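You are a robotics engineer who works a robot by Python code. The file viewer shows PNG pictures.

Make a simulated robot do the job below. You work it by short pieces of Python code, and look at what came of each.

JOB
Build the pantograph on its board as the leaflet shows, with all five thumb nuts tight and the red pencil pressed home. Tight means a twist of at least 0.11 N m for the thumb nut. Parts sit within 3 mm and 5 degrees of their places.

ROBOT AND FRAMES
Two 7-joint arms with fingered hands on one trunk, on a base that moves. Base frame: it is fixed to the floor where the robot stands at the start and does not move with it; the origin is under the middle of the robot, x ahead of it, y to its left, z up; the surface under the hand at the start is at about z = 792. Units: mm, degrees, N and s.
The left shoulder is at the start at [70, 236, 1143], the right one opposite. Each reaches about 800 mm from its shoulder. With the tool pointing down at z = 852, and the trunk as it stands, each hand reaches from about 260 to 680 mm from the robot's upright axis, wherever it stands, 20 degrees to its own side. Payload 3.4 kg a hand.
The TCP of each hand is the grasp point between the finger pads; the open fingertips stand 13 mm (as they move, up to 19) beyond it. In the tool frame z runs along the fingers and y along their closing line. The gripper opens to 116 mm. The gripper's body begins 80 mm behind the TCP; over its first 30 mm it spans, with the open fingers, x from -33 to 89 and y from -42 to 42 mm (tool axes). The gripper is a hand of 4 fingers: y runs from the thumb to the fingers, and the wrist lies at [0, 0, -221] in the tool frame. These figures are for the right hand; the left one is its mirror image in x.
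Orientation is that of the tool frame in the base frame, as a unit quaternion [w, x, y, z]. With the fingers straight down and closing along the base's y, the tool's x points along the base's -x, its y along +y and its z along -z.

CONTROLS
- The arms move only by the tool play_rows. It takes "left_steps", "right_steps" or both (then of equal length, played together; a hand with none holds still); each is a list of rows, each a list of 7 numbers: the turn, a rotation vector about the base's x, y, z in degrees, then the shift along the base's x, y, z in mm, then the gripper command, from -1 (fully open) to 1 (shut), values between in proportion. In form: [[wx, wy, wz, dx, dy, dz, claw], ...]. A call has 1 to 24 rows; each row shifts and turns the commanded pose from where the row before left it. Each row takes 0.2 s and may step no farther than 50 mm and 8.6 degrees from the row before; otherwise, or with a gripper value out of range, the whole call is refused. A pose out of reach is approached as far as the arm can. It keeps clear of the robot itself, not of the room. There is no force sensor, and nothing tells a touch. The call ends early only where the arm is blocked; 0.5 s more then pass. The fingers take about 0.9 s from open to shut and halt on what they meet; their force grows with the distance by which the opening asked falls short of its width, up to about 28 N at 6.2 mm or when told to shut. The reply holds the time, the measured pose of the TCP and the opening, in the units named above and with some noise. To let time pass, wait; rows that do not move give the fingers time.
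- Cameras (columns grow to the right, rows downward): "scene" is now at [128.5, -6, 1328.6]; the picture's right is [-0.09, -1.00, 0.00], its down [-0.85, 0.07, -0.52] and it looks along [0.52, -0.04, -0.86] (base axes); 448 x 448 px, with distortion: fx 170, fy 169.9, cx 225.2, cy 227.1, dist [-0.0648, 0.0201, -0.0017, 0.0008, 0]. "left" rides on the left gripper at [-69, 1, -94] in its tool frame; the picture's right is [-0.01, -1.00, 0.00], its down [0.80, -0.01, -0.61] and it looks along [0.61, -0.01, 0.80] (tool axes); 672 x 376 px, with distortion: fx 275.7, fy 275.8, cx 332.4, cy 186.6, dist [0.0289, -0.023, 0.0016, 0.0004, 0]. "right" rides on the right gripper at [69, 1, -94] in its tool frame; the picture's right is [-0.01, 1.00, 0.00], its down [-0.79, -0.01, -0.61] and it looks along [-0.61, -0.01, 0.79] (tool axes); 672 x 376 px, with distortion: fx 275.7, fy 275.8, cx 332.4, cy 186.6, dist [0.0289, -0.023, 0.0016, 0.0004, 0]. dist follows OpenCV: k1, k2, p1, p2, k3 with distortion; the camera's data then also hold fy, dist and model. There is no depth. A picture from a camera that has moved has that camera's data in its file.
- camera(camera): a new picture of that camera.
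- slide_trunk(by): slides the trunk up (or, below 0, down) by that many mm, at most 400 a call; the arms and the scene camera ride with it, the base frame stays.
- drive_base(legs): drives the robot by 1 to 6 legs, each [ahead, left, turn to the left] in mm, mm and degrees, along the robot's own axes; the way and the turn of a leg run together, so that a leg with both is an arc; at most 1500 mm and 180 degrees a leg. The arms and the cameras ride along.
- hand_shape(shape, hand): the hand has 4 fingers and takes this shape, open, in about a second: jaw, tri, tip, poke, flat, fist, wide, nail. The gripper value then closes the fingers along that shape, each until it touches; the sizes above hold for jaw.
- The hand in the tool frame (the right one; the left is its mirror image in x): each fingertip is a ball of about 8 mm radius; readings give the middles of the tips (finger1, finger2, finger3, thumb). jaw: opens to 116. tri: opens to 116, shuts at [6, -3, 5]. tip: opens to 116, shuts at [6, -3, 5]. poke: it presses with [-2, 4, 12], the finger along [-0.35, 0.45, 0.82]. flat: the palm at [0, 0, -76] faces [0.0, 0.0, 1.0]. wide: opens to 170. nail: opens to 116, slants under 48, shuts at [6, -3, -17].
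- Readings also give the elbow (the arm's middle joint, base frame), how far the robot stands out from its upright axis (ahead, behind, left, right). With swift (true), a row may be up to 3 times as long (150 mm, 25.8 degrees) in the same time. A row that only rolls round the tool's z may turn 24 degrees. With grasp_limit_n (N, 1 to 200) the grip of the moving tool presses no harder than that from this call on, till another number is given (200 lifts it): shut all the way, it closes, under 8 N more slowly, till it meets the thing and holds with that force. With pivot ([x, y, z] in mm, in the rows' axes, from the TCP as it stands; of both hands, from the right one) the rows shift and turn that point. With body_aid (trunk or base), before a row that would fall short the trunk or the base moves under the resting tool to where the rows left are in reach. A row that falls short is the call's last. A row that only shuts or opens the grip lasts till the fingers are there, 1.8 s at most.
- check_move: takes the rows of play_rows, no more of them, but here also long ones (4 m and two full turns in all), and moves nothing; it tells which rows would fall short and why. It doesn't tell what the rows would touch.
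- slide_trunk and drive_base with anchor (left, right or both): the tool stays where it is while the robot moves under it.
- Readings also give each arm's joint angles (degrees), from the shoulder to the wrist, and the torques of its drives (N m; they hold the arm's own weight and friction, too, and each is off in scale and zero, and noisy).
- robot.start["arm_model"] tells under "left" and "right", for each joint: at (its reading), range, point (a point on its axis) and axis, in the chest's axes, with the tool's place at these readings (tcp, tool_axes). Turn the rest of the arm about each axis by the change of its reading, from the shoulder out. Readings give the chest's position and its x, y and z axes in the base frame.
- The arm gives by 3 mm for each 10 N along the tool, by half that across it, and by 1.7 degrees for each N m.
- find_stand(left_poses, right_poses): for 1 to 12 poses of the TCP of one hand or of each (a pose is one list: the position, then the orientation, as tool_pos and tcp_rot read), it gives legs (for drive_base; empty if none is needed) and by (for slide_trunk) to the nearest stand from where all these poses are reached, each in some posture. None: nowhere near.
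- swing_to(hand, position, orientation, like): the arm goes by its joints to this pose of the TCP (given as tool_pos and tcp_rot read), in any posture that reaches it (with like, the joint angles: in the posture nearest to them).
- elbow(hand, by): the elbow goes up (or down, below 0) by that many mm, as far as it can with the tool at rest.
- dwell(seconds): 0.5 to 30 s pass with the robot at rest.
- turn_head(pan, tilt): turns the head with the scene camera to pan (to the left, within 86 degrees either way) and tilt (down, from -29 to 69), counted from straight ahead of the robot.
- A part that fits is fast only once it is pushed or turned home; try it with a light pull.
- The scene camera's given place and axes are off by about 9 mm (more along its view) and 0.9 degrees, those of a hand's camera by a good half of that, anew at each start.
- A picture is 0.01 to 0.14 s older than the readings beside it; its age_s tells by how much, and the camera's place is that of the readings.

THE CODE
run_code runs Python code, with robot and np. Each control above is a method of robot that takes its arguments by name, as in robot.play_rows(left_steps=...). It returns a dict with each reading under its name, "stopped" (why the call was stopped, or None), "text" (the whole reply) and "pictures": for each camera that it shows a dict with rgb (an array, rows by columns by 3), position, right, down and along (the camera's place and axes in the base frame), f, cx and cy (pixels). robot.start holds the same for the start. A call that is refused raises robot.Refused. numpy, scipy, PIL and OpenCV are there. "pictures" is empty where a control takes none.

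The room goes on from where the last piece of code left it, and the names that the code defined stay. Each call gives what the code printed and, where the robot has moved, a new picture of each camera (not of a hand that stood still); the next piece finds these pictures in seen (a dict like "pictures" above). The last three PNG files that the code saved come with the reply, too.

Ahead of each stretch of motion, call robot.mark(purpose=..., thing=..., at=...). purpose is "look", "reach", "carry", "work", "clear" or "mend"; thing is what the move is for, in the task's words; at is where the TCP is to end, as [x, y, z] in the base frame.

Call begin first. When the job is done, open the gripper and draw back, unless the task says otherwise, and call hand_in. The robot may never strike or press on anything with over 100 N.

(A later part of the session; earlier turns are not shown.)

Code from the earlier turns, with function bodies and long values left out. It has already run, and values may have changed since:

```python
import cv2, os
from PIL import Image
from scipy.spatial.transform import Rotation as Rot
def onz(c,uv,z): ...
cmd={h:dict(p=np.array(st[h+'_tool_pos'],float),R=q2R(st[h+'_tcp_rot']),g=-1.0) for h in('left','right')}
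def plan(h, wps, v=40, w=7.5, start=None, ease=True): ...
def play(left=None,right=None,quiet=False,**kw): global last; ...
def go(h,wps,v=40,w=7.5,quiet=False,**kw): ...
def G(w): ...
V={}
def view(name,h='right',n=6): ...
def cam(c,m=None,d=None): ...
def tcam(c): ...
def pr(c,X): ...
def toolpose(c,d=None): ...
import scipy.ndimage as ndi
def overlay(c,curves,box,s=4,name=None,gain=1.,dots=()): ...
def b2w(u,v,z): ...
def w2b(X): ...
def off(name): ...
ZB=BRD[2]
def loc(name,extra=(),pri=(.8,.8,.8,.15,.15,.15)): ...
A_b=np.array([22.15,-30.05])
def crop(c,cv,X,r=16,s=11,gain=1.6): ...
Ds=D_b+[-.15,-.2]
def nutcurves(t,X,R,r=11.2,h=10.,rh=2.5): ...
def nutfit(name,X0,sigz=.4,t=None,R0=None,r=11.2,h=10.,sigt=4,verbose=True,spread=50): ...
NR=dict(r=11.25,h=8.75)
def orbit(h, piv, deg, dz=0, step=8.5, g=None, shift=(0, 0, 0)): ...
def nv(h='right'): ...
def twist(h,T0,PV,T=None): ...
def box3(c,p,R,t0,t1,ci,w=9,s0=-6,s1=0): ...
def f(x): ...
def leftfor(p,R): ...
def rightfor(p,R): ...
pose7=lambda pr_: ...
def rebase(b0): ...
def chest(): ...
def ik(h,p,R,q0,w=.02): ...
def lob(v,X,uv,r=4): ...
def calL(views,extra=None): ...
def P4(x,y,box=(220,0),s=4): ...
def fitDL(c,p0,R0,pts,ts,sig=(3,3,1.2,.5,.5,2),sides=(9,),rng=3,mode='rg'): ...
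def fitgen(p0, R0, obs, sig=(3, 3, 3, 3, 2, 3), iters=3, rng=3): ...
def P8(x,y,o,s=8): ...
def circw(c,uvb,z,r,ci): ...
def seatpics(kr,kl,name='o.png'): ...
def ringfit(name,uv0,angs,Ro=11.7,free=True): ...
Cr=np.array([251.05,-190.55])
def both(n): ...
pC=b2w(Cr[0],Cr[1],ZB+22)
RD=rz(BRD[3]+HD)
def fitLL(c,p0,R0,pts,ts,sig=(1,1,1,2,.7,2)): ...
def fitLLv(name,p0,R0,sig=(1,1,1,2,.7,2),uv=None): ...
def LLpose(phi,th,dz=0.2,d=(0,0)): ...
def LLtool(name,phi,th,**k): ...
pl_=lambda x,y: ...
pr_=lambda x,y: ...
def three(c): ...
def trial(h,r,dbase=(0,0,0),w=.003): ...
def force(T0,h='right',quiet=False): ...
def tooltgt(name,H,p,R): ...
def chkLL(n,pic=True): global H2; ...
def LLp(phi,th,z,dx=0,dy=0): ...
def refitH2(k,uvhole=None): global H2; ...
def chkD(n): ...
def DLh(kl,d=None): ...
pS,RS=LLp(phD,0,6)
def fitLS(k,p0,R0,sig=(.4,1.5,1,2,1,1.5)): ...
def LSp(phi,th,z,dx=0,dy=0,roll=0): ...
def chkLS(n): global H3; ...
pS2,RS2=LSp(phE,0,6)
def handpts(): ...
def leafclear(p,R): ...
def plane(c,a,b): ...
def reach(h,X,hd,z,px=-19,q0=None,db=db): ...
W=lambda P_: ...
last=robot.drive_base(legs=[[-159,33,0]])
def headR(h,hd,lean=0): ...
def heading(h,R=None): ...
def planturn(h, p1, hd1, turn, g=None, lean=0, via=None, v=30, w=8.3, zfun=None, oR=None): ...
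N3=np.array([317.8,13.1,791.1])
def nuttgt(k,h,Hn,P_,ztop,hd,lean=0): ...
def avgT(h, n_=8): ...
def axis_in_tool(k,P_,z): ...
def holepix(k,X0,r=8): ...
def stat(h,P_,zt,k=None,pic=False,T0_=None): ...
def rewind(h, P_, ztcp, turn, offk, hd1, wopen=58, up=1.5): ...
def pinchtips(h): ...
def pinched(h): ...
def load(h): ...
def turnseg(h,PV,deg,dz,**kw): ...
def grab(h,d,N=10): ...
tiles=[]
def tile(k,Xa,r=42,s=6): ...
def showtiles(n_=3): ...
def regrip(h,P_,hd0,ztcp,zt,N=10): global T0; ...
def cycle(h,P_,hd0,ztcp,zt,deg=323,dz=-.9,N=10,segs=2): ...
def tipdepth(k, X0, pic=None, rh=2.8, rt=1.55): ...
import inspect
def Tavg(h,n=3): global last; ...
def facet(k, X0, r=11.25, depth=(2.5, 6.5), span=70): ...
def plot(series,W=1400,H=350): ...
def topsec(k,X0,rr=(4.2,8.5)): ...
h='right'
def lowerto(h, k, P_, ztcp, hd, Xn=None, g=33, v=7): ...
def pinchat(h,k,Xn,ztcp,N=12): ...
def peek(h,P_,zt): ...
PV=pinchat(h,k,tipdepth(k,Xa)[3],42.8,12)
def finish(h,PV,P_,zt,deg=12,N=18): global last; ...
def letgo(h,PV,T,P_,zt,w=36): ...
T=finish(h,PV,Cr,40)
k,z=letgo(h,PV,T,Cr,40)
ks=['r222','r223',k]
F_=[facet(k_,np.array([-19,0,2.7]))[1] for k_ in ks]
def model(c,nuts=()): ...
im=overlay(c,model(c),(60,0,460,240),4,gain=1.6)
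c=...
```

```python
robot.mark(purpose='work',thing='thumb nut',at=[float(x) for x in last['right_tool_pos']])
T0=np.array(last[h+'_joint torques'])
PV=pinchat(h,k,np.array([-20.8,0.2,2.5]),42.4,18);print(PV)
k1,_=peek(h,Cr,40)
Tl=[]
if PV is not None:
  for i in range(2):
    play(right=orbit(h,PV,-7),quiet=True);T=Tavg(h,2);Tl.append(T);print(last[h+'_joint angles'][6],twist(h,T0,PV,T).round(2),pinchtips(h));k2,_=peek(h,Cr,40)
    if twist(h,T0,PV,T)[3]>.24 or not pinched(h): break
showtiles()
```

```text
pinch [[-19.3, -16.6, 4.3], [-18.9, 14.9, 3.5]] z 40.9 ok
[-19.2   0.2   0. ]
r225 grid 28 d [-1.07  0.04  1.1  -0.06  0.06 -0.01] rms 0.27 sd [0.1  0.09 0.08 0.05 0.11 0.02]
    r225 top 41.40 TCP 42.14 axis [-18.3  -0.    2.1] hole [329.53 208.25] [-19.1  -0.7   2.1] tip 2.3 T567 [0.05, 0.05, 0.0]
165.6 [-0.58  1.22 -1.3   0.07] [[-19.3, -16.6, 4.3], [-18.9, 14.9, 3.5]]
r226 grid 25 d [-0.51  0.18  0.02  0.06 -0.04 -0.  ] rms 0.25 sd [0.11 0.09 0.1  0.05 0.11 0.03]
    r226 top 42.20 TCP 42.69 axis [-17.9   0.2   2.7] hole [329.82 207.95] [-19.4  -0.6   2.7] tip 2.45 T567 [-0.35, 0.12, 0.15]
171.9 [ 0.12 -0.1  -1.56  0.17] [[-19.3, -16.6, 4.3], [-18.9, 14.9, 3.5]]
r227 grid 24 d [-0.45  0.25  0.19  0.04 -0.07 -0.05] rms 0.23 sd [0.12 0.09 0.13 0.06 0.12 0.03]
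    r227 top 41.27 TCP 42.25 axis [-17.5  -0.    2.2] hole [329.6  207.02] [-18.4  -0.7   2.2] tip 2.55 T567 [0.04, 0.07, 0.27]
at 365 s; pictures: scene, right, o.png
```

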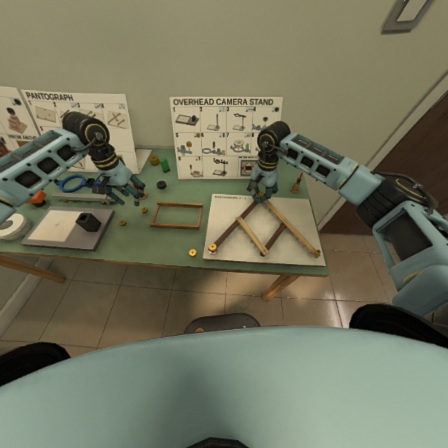

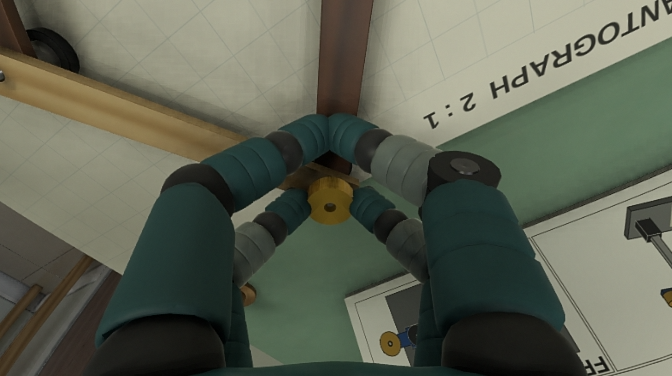

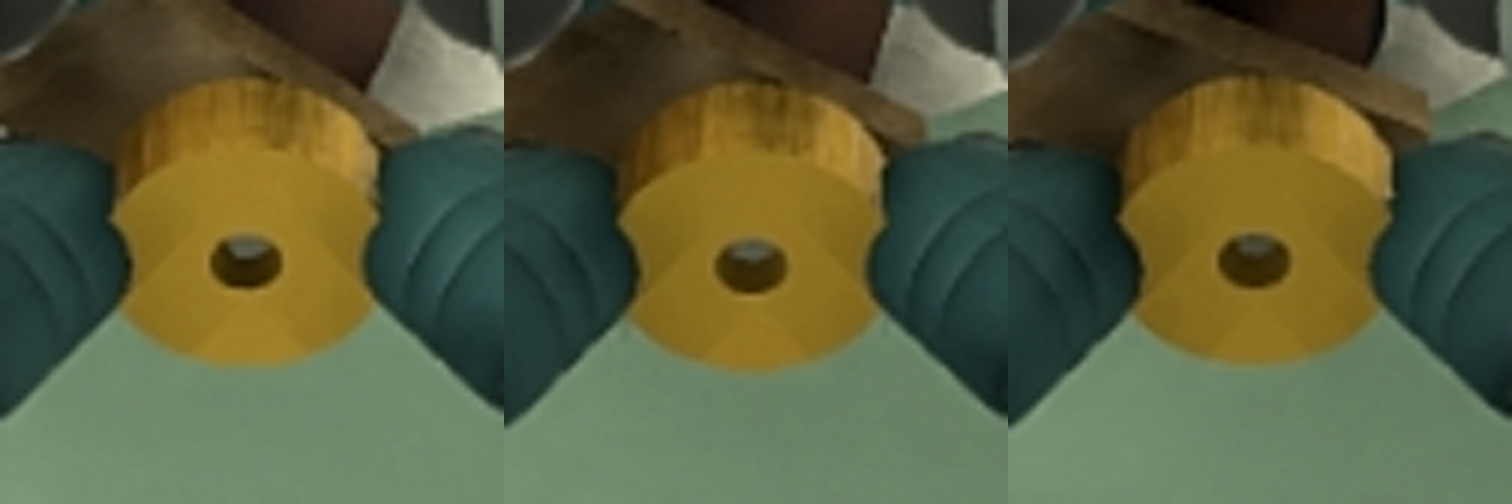

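```python
def strip(k,X0,r=11.25,span=65):
    t=tcam(k);im=V[k]['rgb'].astype('f4');X=tipdepth(k,X0)[3]
    a0=0 if t['position'][0]>0 else 180;A=np.radians(a0+np.arange(-span,span+.05,.1));Z=np.linspace(0,9,110)
    P=np.array([[X+[r*np.cos(a),r*np.sin(a),z] for a in A] for z in Z]);uv=pr(t,P.reshape(-1,3)).reshape(len(Z),len(A),2).astype('f4')
    s=cv2.remap(im,uv[...,0],uv[...,1],cv2.INTER_CUBIC);g=s[...,:2].sum(2);hp=g-ndi.gaussian_filter1d(g,45,axis=1)
    return np.vstack([np.clip(s*1.6,0,255)[::2],np.clip(128+hp*7,0,255)[...,None].repeat(3,2)]).astype('u1')
view('r227b','right',12)
Image.fromarray(np.vstack([strip(k_,np.array([-19,0,2.3])) for k_ in ['r222','r224','r225','r226','r227','r227b']])).save('a.png')
Image.fromarray(np.vstack([strip(k_,np.array([-18,0,2.3])) for k_ in ['r214','r215','r216','r217']])).save('b.png')
```

```text
at 367 s; pictures: a.png, b.png
```

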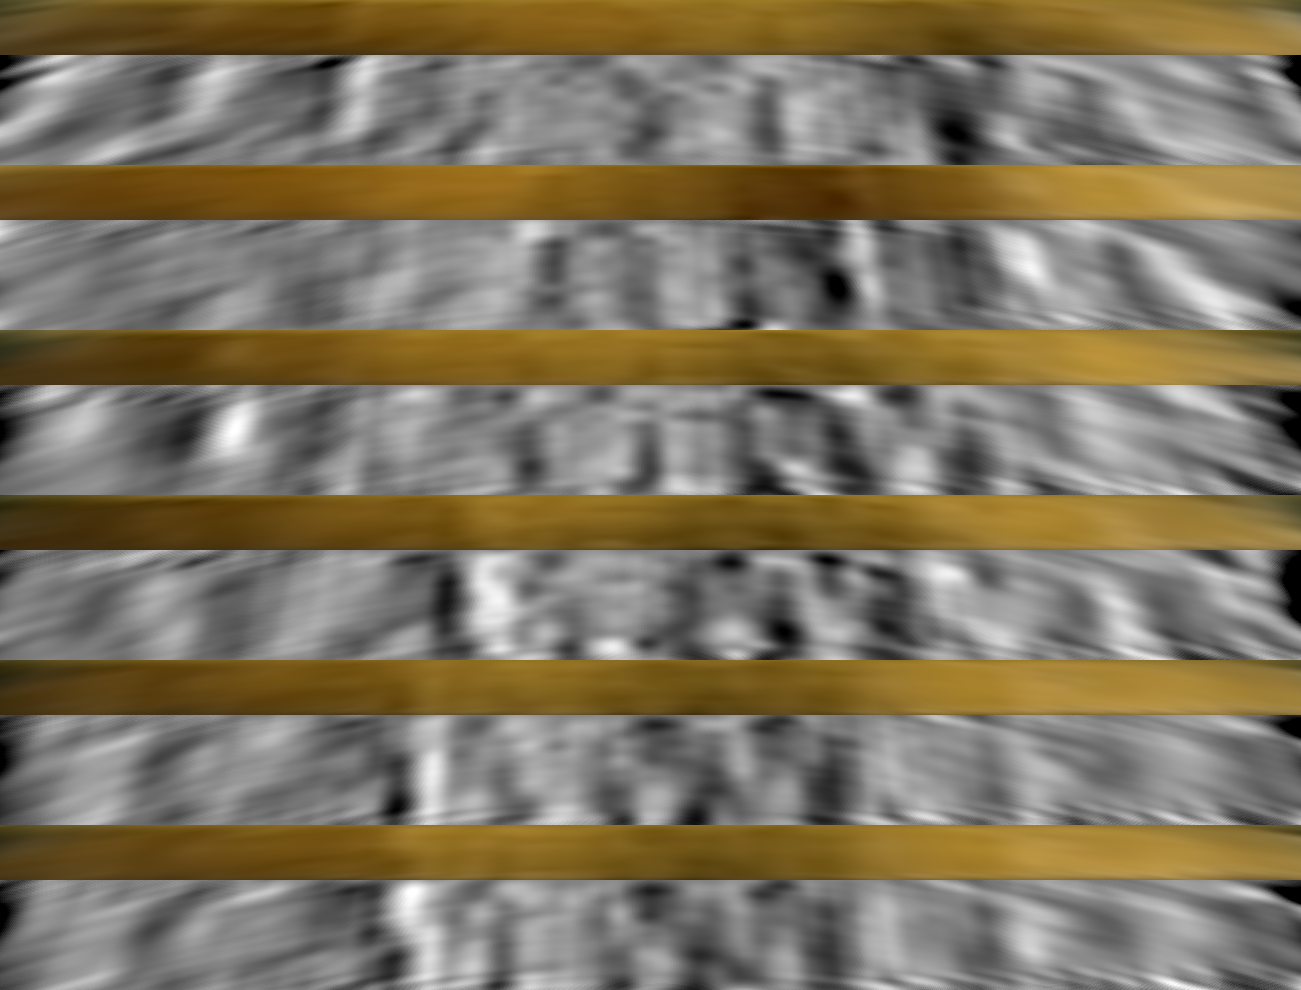

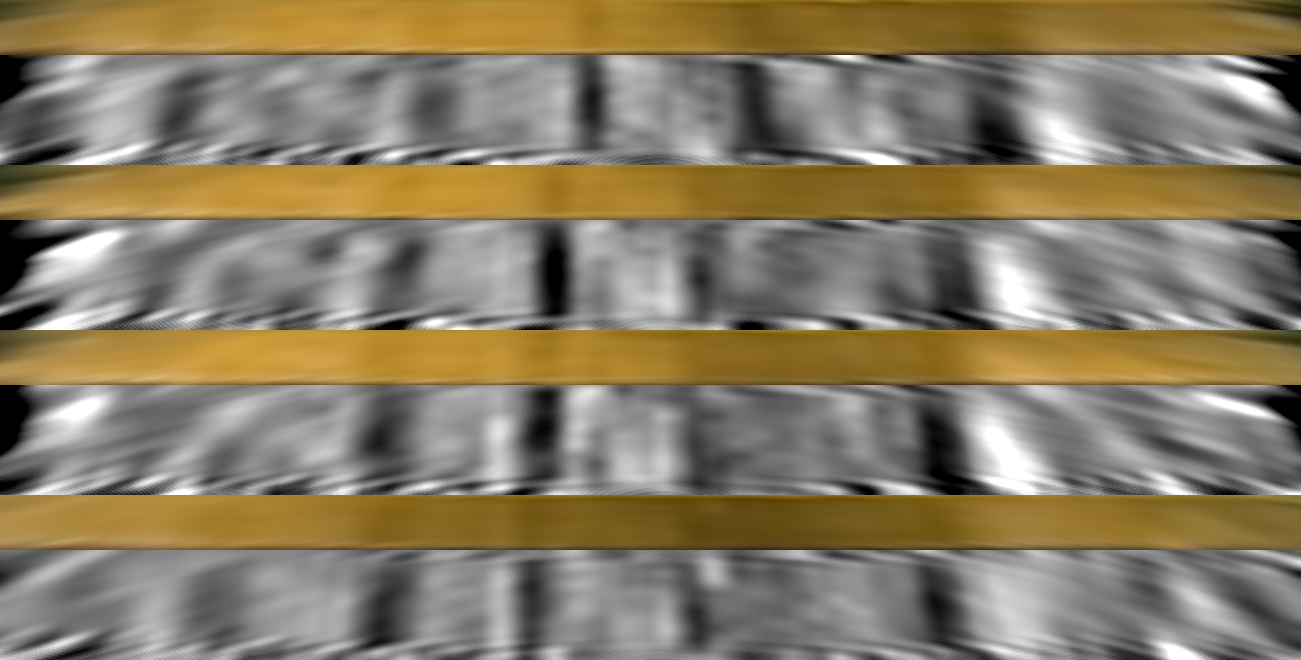

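```python
k,z=letgo(h,PV,Tl[-1],Cr,40);tiles.clear()
def travel(h,p1,hd1,turn,oR=None,g=G(36),up=16,arc=22,zend=None,gup=G(40)):
    # rise, then go to p1 with a long turn about the upright; returns rows
    st=dict(cmd[h]);z0=st['p'][2]+up;zt=p1[2] if zend is None else zend
    rows=plan(h,[(st['p']+[0,0,up],None,gup)],16) if up else []
    cmd[h]=dict(p=st['p']+[0,0,up],R=st['R'],g=gup if up else st['g'])
    rows+=planturn(h,np.r_[p1[:2],zt],hd1,turn,g=g,oR=oR,zfun=lambda f:z0+(zt-z0)*f+arc*abs(np.sin(np.pi*f))**.7)
    cmd[h]=st
    if zend is not None:
        n_=int(np.ceil(abs(p1[2]-zend)/14));rows+=[[0,0,0,0,0,float((p1[2]-zend)/n_),g]]*n_
    return rows
o,oR=off('r217');R1=headR(h,112);p1=np.r_[N3[:2],817]-R1.apply([-18.7,0,0])+o
turn=(112-heading(h))%360;print(turn,p1,N3)
rows=travel(h,p1,112,turn,oR,zend=p1[2]+26,arc=24)
robot.mark(purpose='reach',thing='thumb nut',at=[float(x) for x in p1-o])
play(right=rows)
k=nv(h);loc(k);tp,tR=toolpose(V[k]);Xg=tR.inv().apply(np.r_[N3[:2],791]-tp);print(tp,Xg)
H=nutfit(k,Xg,sigz=.5,**NR);print(tp+tR.apply(H[0]))
Image.fromarray(crop(tcam(k),[(c_,i) for i,c_ in enumerate(nutcurves(tcam(k),*H,**NR))],H[0],r=50,s=9,gain=1.3)).save('b.png')
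```

```text
free [14.05  1.48  7.32  1.64  0.04  0.04  0.06] twist [ 0.11 -0.05 -0.99  0.19]
r228 grid 14 d [-0.28  0.42  0.07 -0.05 -0.   -0.05] rms 0.17 sd [0.14 0.1  0.17 0.07 0.13 0.03]
    r228 top 41.00 TCP 42.62 axis [-17.7  -0.3   2.6] hole [329.94 206.28] [-18.3  -0.5   2.6] tip 2.35 T567 [0.05, 0.02, 0.06]
332.3515747787476 [307.82  28.65 809.09] [317.8  13.1 791.1]
right t 378.7 pos [310.3  29.9 814.4] err [2.48 1.25 5.31] rerr [-0.09  0.3   0.22] w 36.7 J [  79.8    2.2  -95.    94.4 -100.9   85.3 -108.7] T [11.13, -0.34, 7.62, 1.1, -0.06, -0.1, 0.15] stop None
r229 grid 18 d [ 0.07  0.56  0.91 -0.08  0.02 -0.04] rms 0.15 sd [0.29 0.3  0.36 0.1  0.09 0.09]
[310.61  30.29 815.87] [-18.61   0.21  24.89]
r229 nut [-18.54   0.28  24.62] tilt [ 0.12 -0.56] n 17 15 17 rms 0.39 mean -0.08
[317.84  13.19 791.26]
at 379 s; pictures: scene, right, b.png
```

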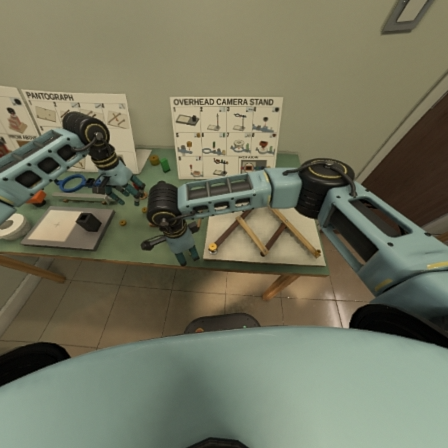

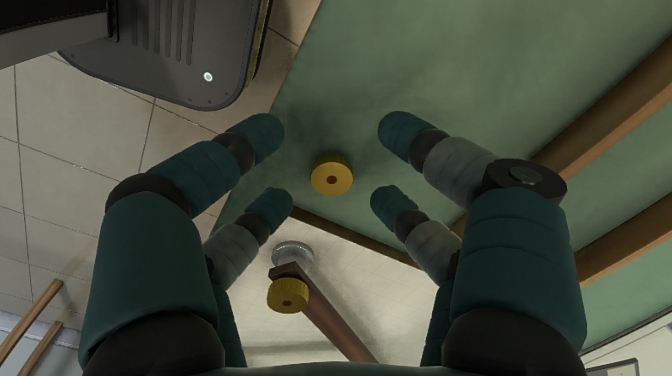

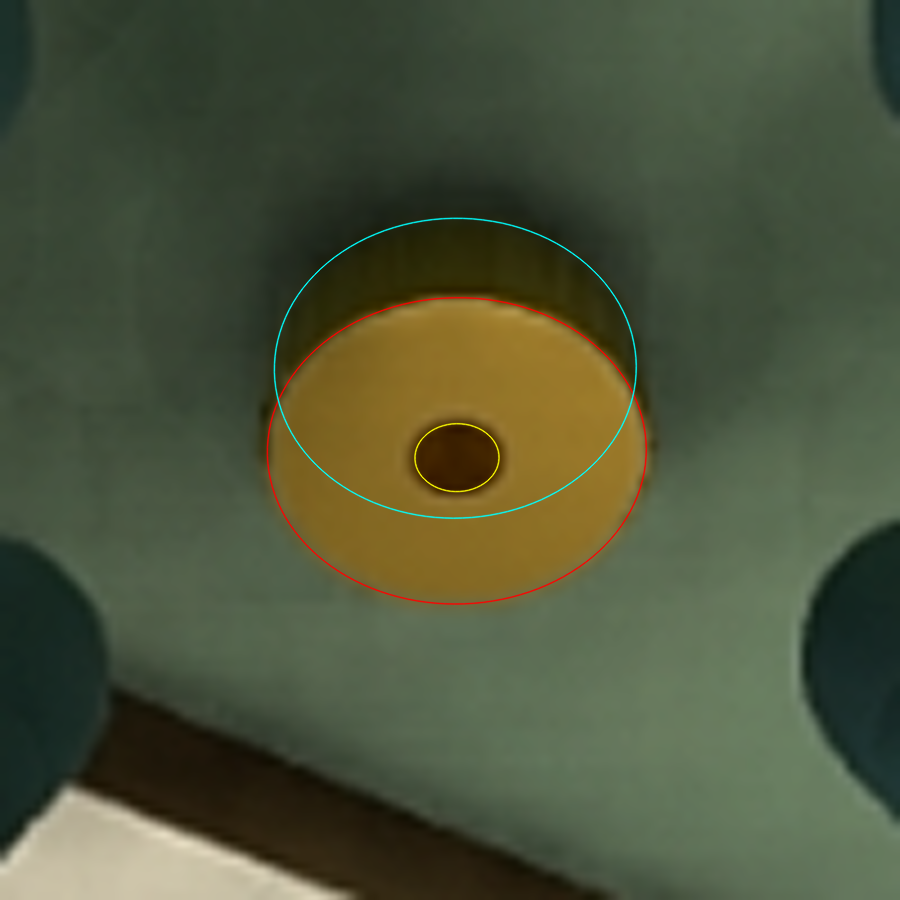

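```python
robot.mark(purpose='reach',thing='thumb nut',at=[310.7,30.3,793.8])
play(right=[[0,0,0,0,0,-9,G(35)],[0,0,0,0,0,-8,G(33)],[0,0,0,0,0,-5,G(32)]])
k=nv(h);loc(k);tp,tR=toolpose(V[k]);Xg=tR.inv().apply(np.r_[N3[:2],791.1]-tp);print(tp,Xg)
H=nutfit(k,Xg,sigz=.5,**NR)
Image.fromarray(crop(tcam(k),[(c_,i) for i,c_ in enumerate(nutcurves(tcam(k),*H,**NR))],H[0],r=50,s=9,gain=1.3)).save('b.png')
```

```text
right t 379.7 pos [310.1  30.8 795.1] err [2.28 2.15 8.01] rerr [-0.03  0.4   0.12] w 30.1 J [  77.9    1.7  -97.1   92.9 -102.8   83.1 -109.1] T [11.22, -1.31, 7.71, 0.73, -0.05, -0.08, 0.07] stop None
r230 grid 9 d [-0.34  0.1  -0.73  0.04  0.05 -0.09] rms 0.16 sd [0.38 0.56 0.45 0.13 0.14 0.12]
[310.15  31.31 794.42] [-19.76   0.31   3.28]
r230 nut [-19.71   0.35   3.14] tilt [ 0.27 -0.13] n 17 16 17 rms 0.19 mean -0.02
at 380 s; pictures: scene, right, b.png
```

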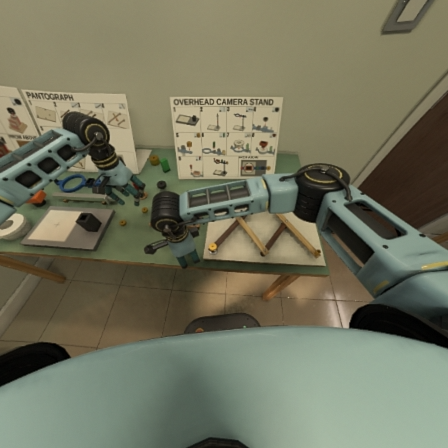

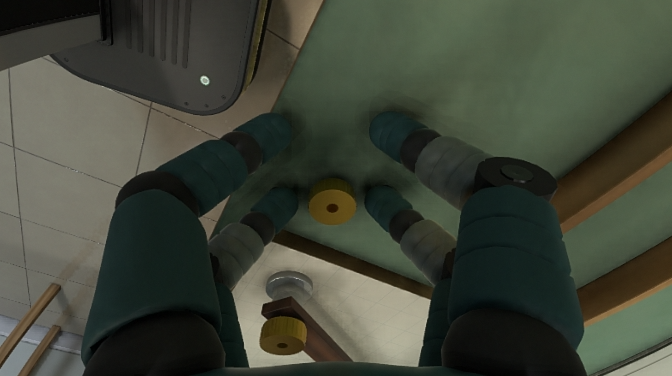

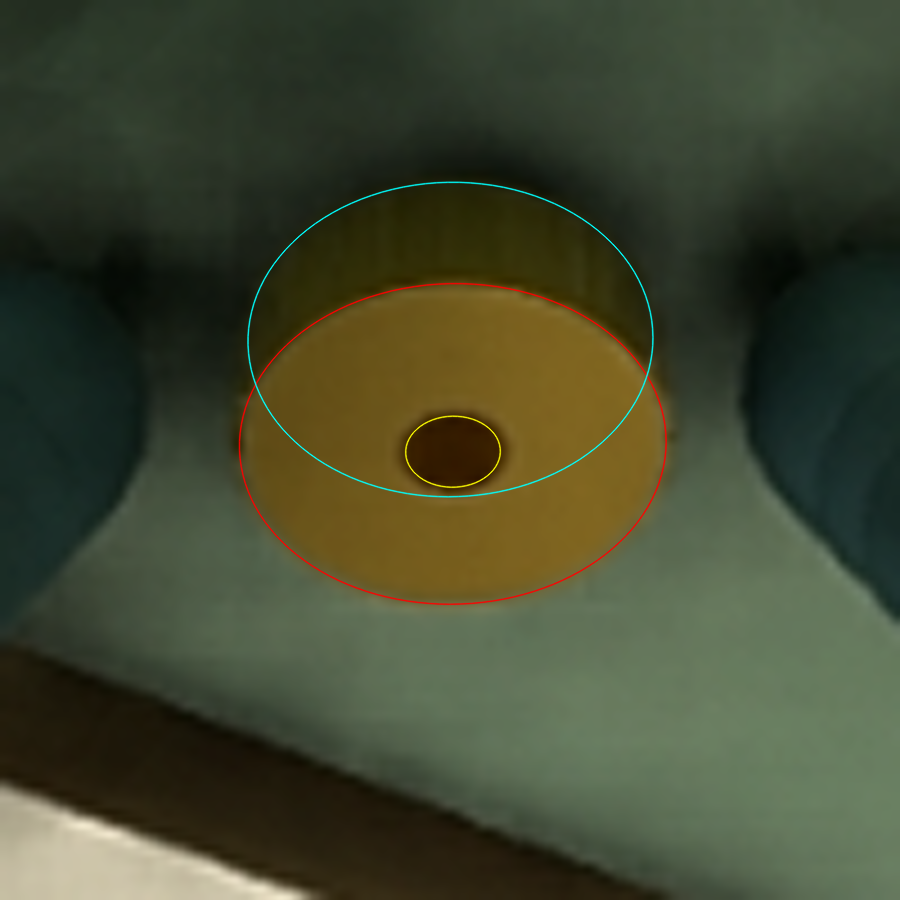

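```python
d=tR.apply([-.8,0,0]);d[2]=-1.2
ok=grab(h,d,10)
k=nv(h);H=nutfit(k,[-19,0.3,2.3],sigz=1.,**NR);print(last['right_joint torques'])
if ok and H[0][2]<3:
    robot.mark(purpose='carry',thing='thumb nut',at=[310,30,830])
    play(right=[[0,0,0,0,0,z_,1] for z_ in(3,6,10,14)])
    k=nv(h);H=nutfit(k,H[0],sigz=1.,**NR);print(pinchtips(h))
Image.fromarray(crop(tcam(k),[(c_,i) for i,c_ in enumerate(nutcurves(tcam(k),*H,**NR))],H[0],r=50,s=9,gain=1.3)).save('b.png')
```

```text
pinch [[-18.7, -19.7, 4.0], [-19.5, 18.0, 5.5]] z 3.0 NOT OK
r231 nut [-18.51  -0.24   3.02] tilt [ 1.48 -0.35] n 17 17 17 rms 0.13 mean 0.02
[10.52, 0.95, 6.81, -0.16, -0.76, -0.22, 0.1]
at 381 s; pictures: scene, right, b.png
```

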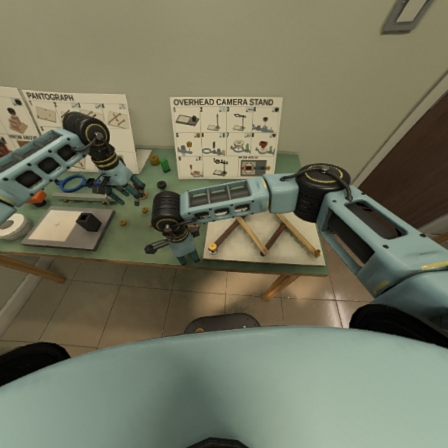

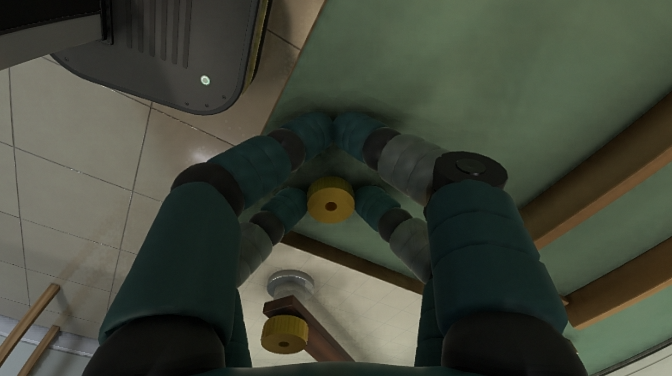

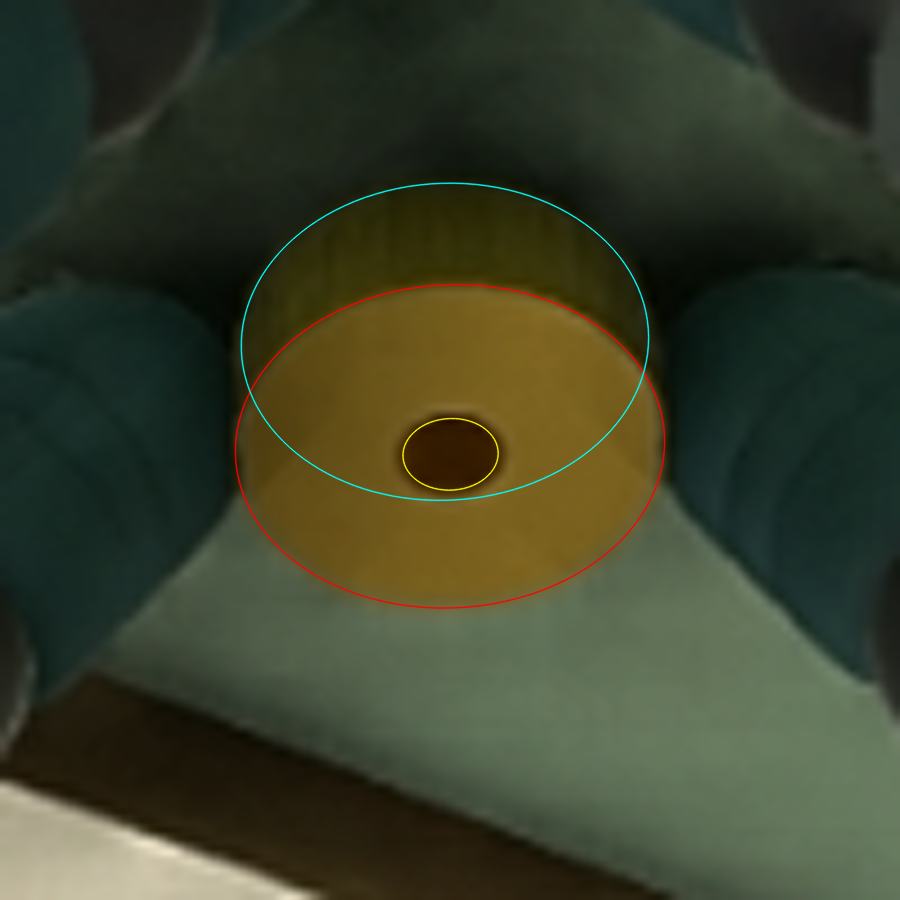

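```python
view('r231b','right',12);V['r231b']['d']=V['r230']['d'].copy();loc('r231b');c=cam('r231b')
X=b2w(A_b[0],A_b[1],ZB+28)
cv=[circw(c,A_b,ZB+z_,r_,ci) for z_,r_,ci in((34,11.25,0),(25.25,11.25,1),(22,6,2))]+box3(c,pC,RD,-290,-240,4)
Image.fromarray(np.hstack([crop(c,[],X,r=45,s=11,gain=1.9),crop(c,cv,X,r=45,s=11,gain=1.9)])).save('a.png')
```

```text
r231b grid 8 d [ 0.59  0.12  0.38 -0.01 -0.   -0.04] rms 0.16 sd [0.39 0.56 0.44 0.13 0.13 0.12]
at 381 s; pictures: a.png
```

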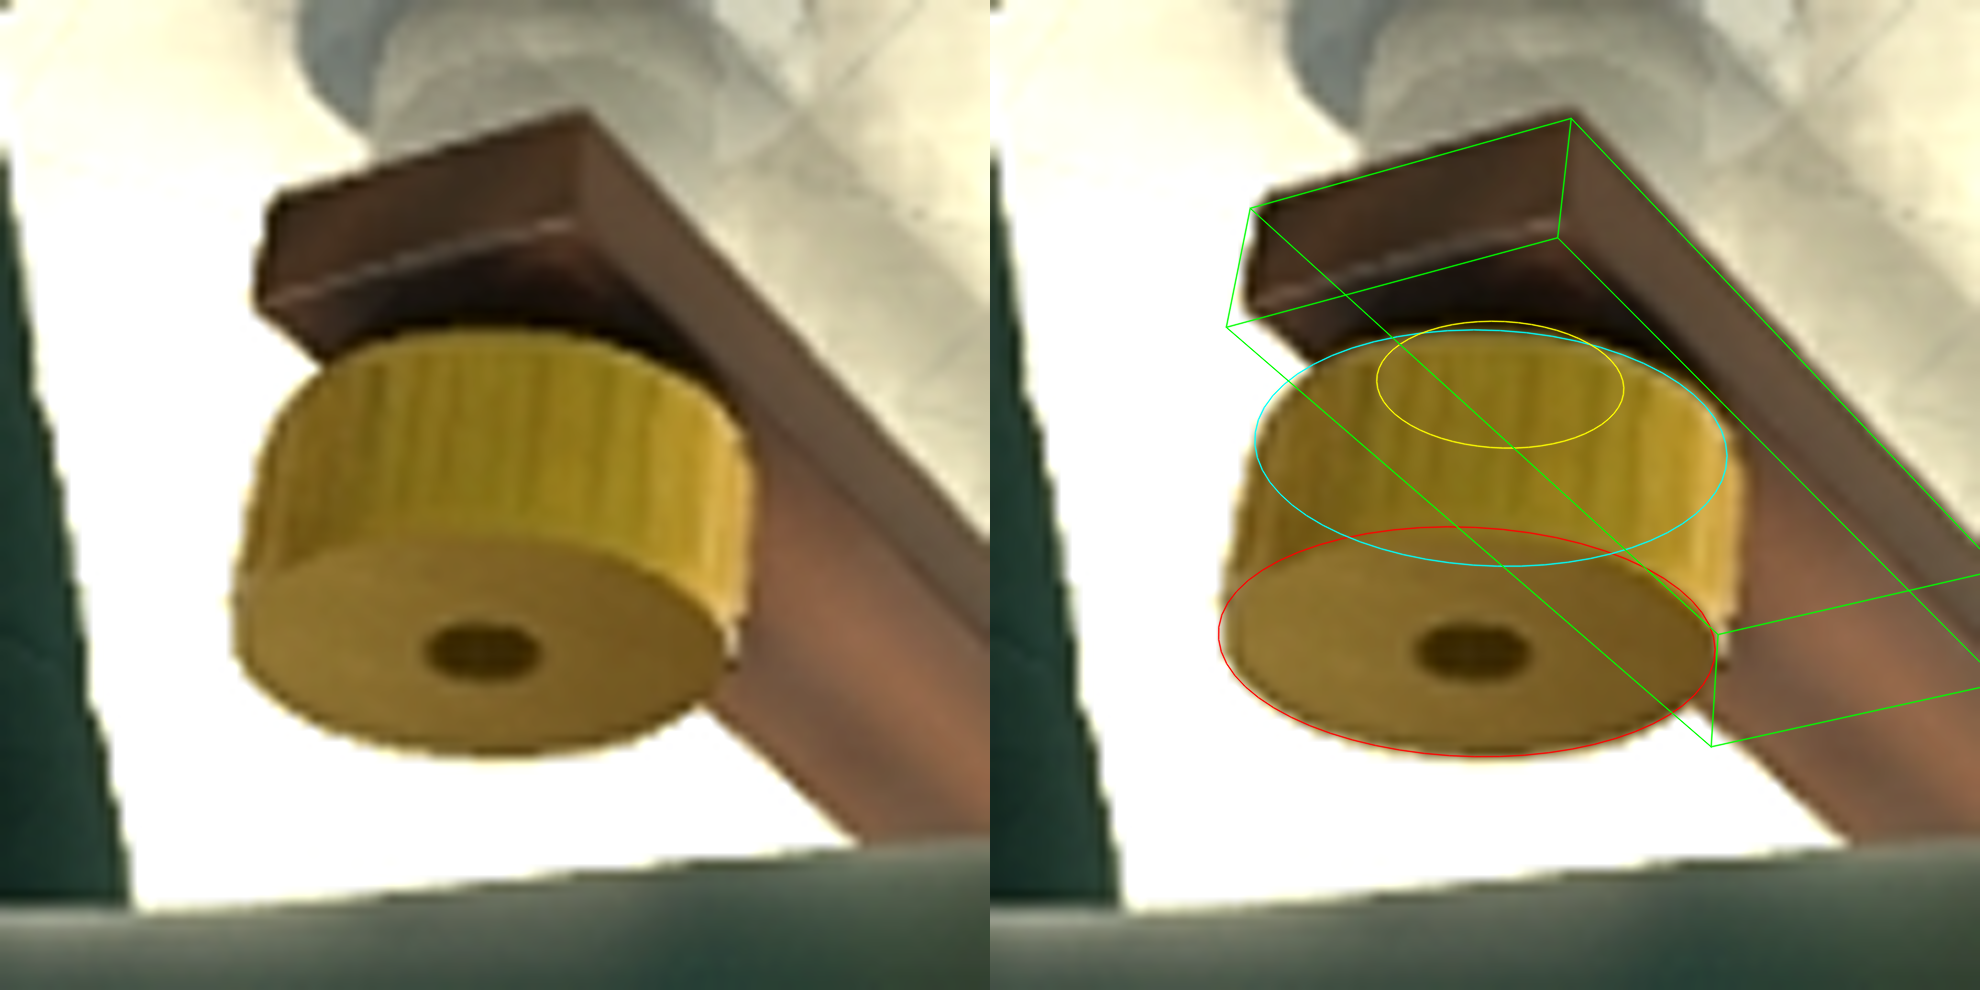

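```python
c=cam('r231b');cv=[]
print(w2b(onz(c,(330,254),ZB)),w2b(onz(c,(400,284),ZB)))
us=np.linspace(0,110,12)
for z_,ci in((0,0),(-10,1),(-12,2)): cv.append((pr(c,np.array([b2w(u,0,ZB+z_) for u in us])),ci))
Image.fromarray(np.vstack([overlay(c,[],(260,215,440,305),10,gain=2.),overlay(c,cv,(260,215,440,305),10,gain=2.)])).save('a.png')
```

```text
[ 29.16   5.03 791.07] [ 80.2    2.4  791.07]
at 381 s; pictures: a.png
```

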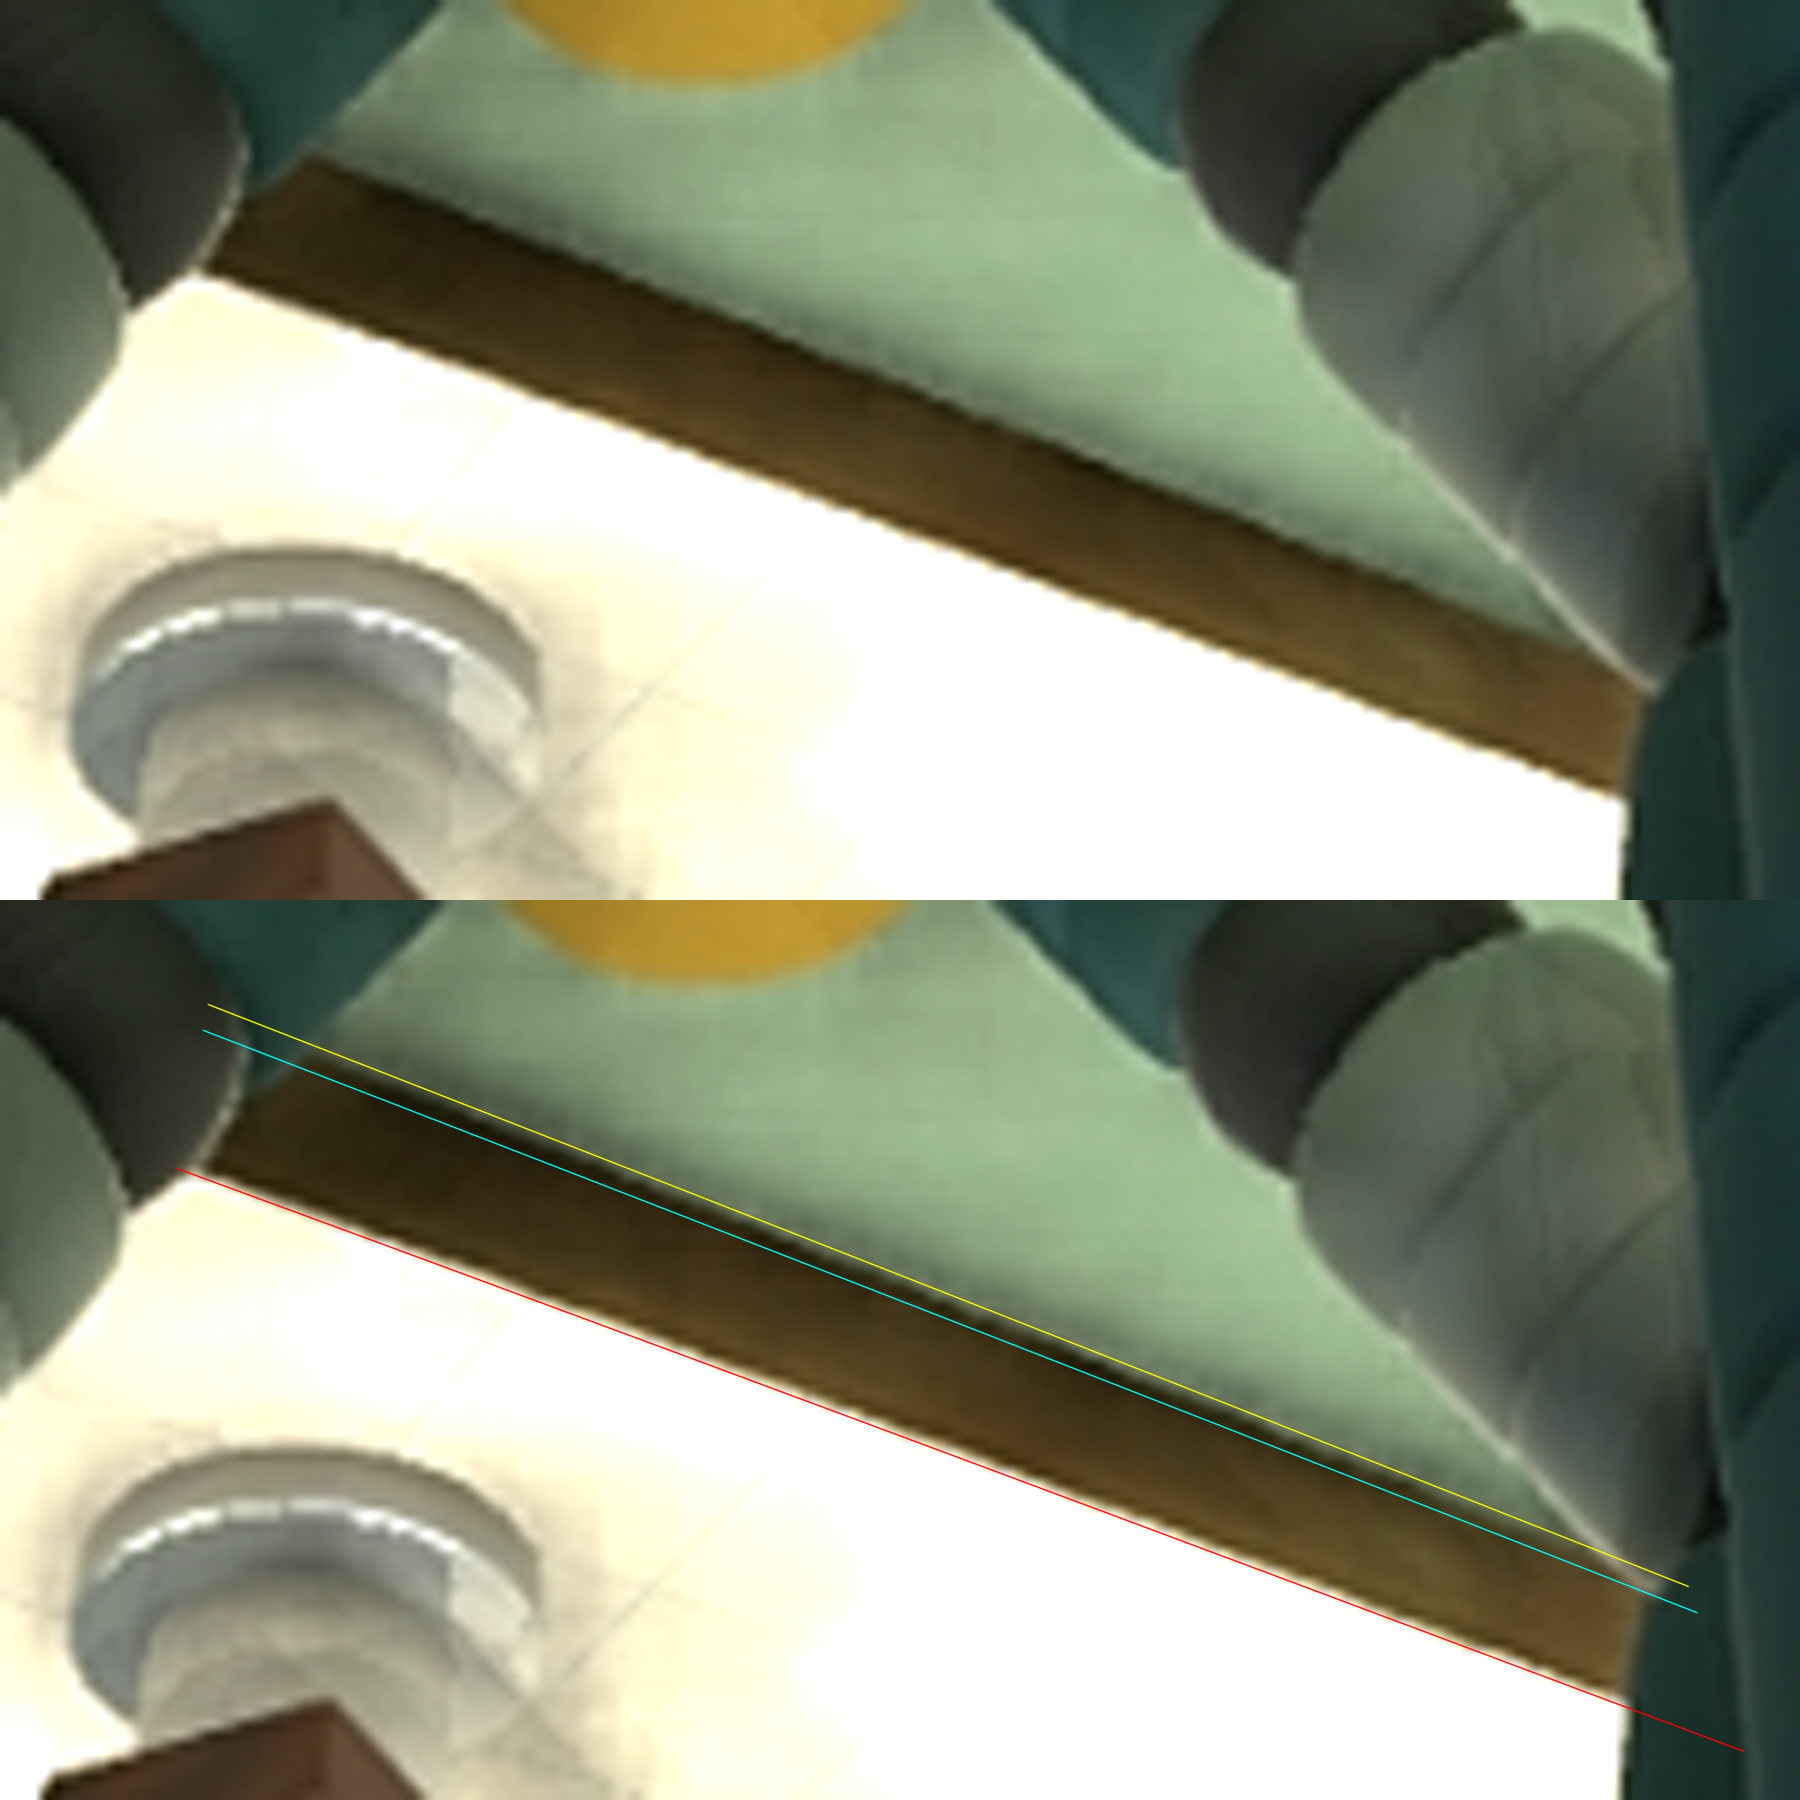

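```python
robot.mark(purpose='carry',thing='thumb nut',at=[310,30,815])
play(right=[[0,0,0,0,0,z_,1] for z_ in(1,1,2,5,10)])
k=nv(h);H=nutfit(k,[-19,0,3],sigz=1.,**NR);print(pinchtips(h))
Image.fromarray(crop(tcam(k),[(c_,i) for i,c_ in enumerate(nutcurves(tcam(k),*H,**NR))],H[0],r=50,s=9,gain=1.3)).save('b.png')
```

```text
right t 382.6 pos [311.7  30.1 812.2] err [3.58 2.19 7.31] rerr [-0.06  0.14  0.06] w 4.7 J [  79.6    2.3  -95.5   94.1 -101.2   84.7 -109. ] T [12.05, -1.09, 8.28, 0.72, 0.1, 0.07, 0.12] stop None
r232 nut [-18.11  -1.3    1.74] tilt [-0.44 -0.4 ] n 17 17 17 rms 0.2 mean -0.02
[[-19.4, -17.8, 4.0], [-18.5, 15.1, 4.0]]
at 383 s; pictures: scene, right, b.png
```

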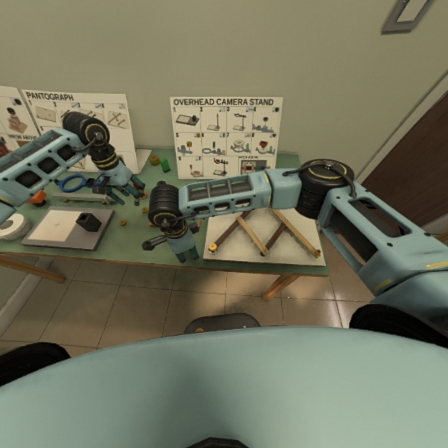

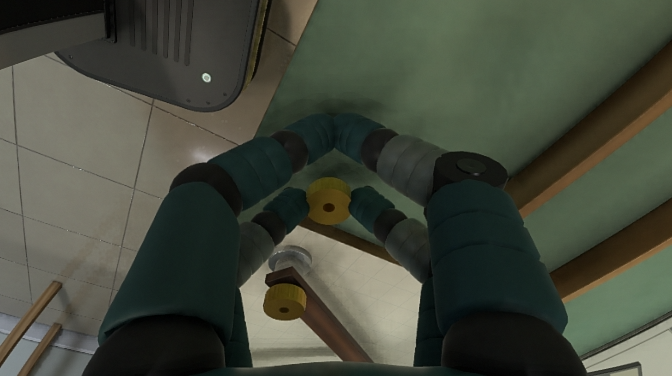

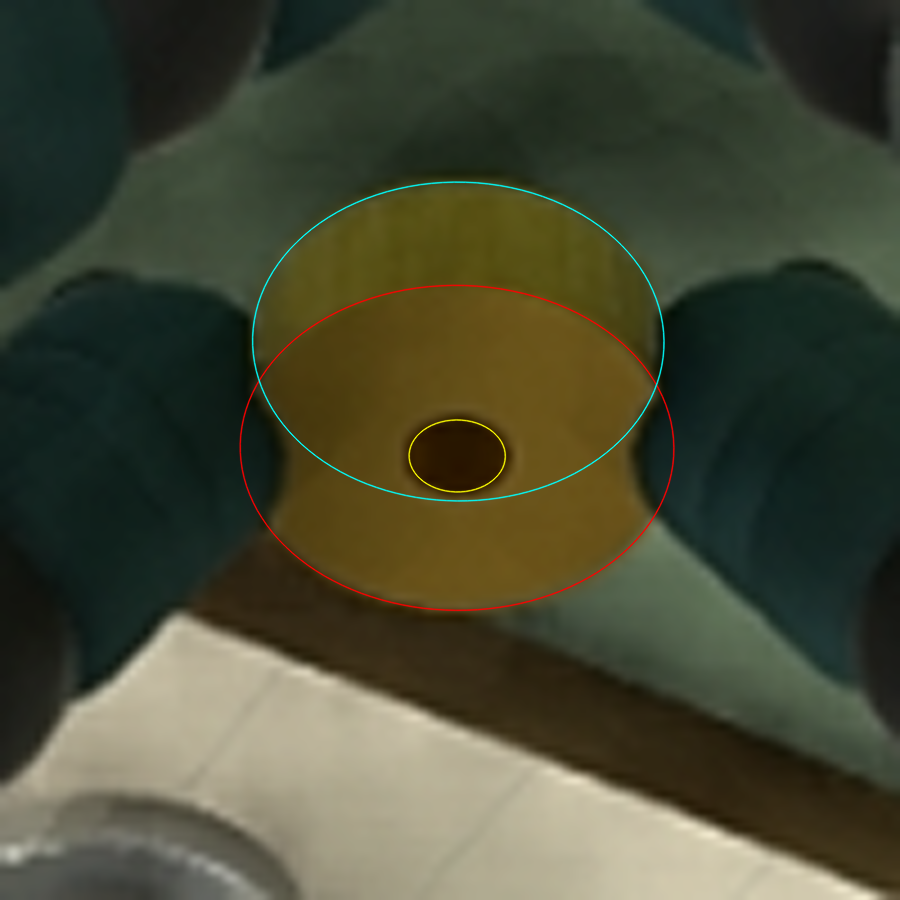

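```python
for k_,zt_,P_ in(('r217',34.1,A_b),('r219',41,Cr),('r228',40.2,Cr)):
    Xa=axis_in_tool(k_,P_,zt_);print(Xa);nutfit(k_,Xa,sigz=5,**NR)
nutfit('r230',[-19.7,.3,3.2],sigz=5,**NR);nutfit(k,[-19,0,3],sigz=5,**NR)
loc(k);print(off(k)[0])
Hn=(H[0]+[-.5,0,.55],H[1])
p1,R1,_=nuttgt(k,h,Hn,Ds,65,121);p0=cmd[h]['p'].copy();R0=cmd[h]['R']
o=off(k)[0];zc=ZB+76+o[2]
mid=lambda f,z:(np.r_[p0[:2]+(p1[:2]-p0[:2])*f,z],R0*Rot.from_rotvec((R0.inv()*R1).as_rotvec()*f),None)
wps=[mid(0,p0[2]+22),mid(.04,zc-10),mid(.14,zc),mid(.85,zc),mid(.96,zc-3),(p1,R1,None)]
rows=plan(h,wps,32,6);print(len(rows),robot.check_move(right_steps=rows)['text'][:100])
robot.mark(purpose='carry',thing='thumb nut',at=[float(x) for x in p1-o])
play(right=rows)
k=nv(h);loc(k);H=nutfit(k,H[0],sigz=1.,**NR)
c=cam(k);cv=[circw(c,Ds,ZB+z_,2.5,1) for z_ in(28,38)]
Image.fromarray(crop(c,cv,b2w(Ds[0],Ds[1],ZB+42),r=50,s=10,gain=1.3)).save('b.png')
```

```text
[-18.85   1.     2.85]
r217 nut [-17.6    1.17   1.41] tilt [ 0.01 -0.82] n 17 17 17 rms 0.19 mean 0.01
[-17.48   0.92   1.79]
r219 nut [-16.35   0.5    0.56] tilt [ 0.01 -0.92] n 17 16 17 rms 0.63 mean -0.09
[-17.75  -0.31   2.39]
r228 nut [-17.19  -0.52   1.26] tilt [-0.08 -0.49] n 17 17 17 rms 0.32 mean -0.03
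r230 nut [-19.56   0.35   2.96] tilt [ 0.24 -0.24] n 17 16 17 rms 0.19 mean -0.0
r232 nut [-17.93  -1.3    1.52] tilt [-0.48 -0.53] n 17 17 17 rms 0.2 mean 0.0
r232 grid 12 d [ 0.56  0.22 -0.62  0.04  0.05 -0.03] rms 0.14 sd [0.34 0.37 0.41 0.11 0.11 0.1 ]
[-4.06 -1.78 -6.78]
15 every row is in reach
right fingertips at the last pose, as now bent (base frame): [[375.0, -273.0, 
right t 386.8 pos [ 378.5 -293.2  859. ] err [2.23 2.09 7.42] rerr [-0.18  0.23 -0.03] w 4.7 J [  82.    62.4  -88.2  116.7  -96.    87.  -156.5] T [10.37, 1.31, 7.79, 0.62, 0.05, 0.07, 0.1] stop None
r233 grid 31 d [ 0.36  1.29  0.4  -0.05  0.07 -0.01] rms 0.2 sd [0.11 0.1  0.09 0.06 0.06 0.03]
r233 nut [-17.83  -1.21   1.42] tilt [-0.93 -1.1 ] n 17 17 17 rms 0.43 mean -0.07
at 387 s; pictures: scene, right, b.png
```

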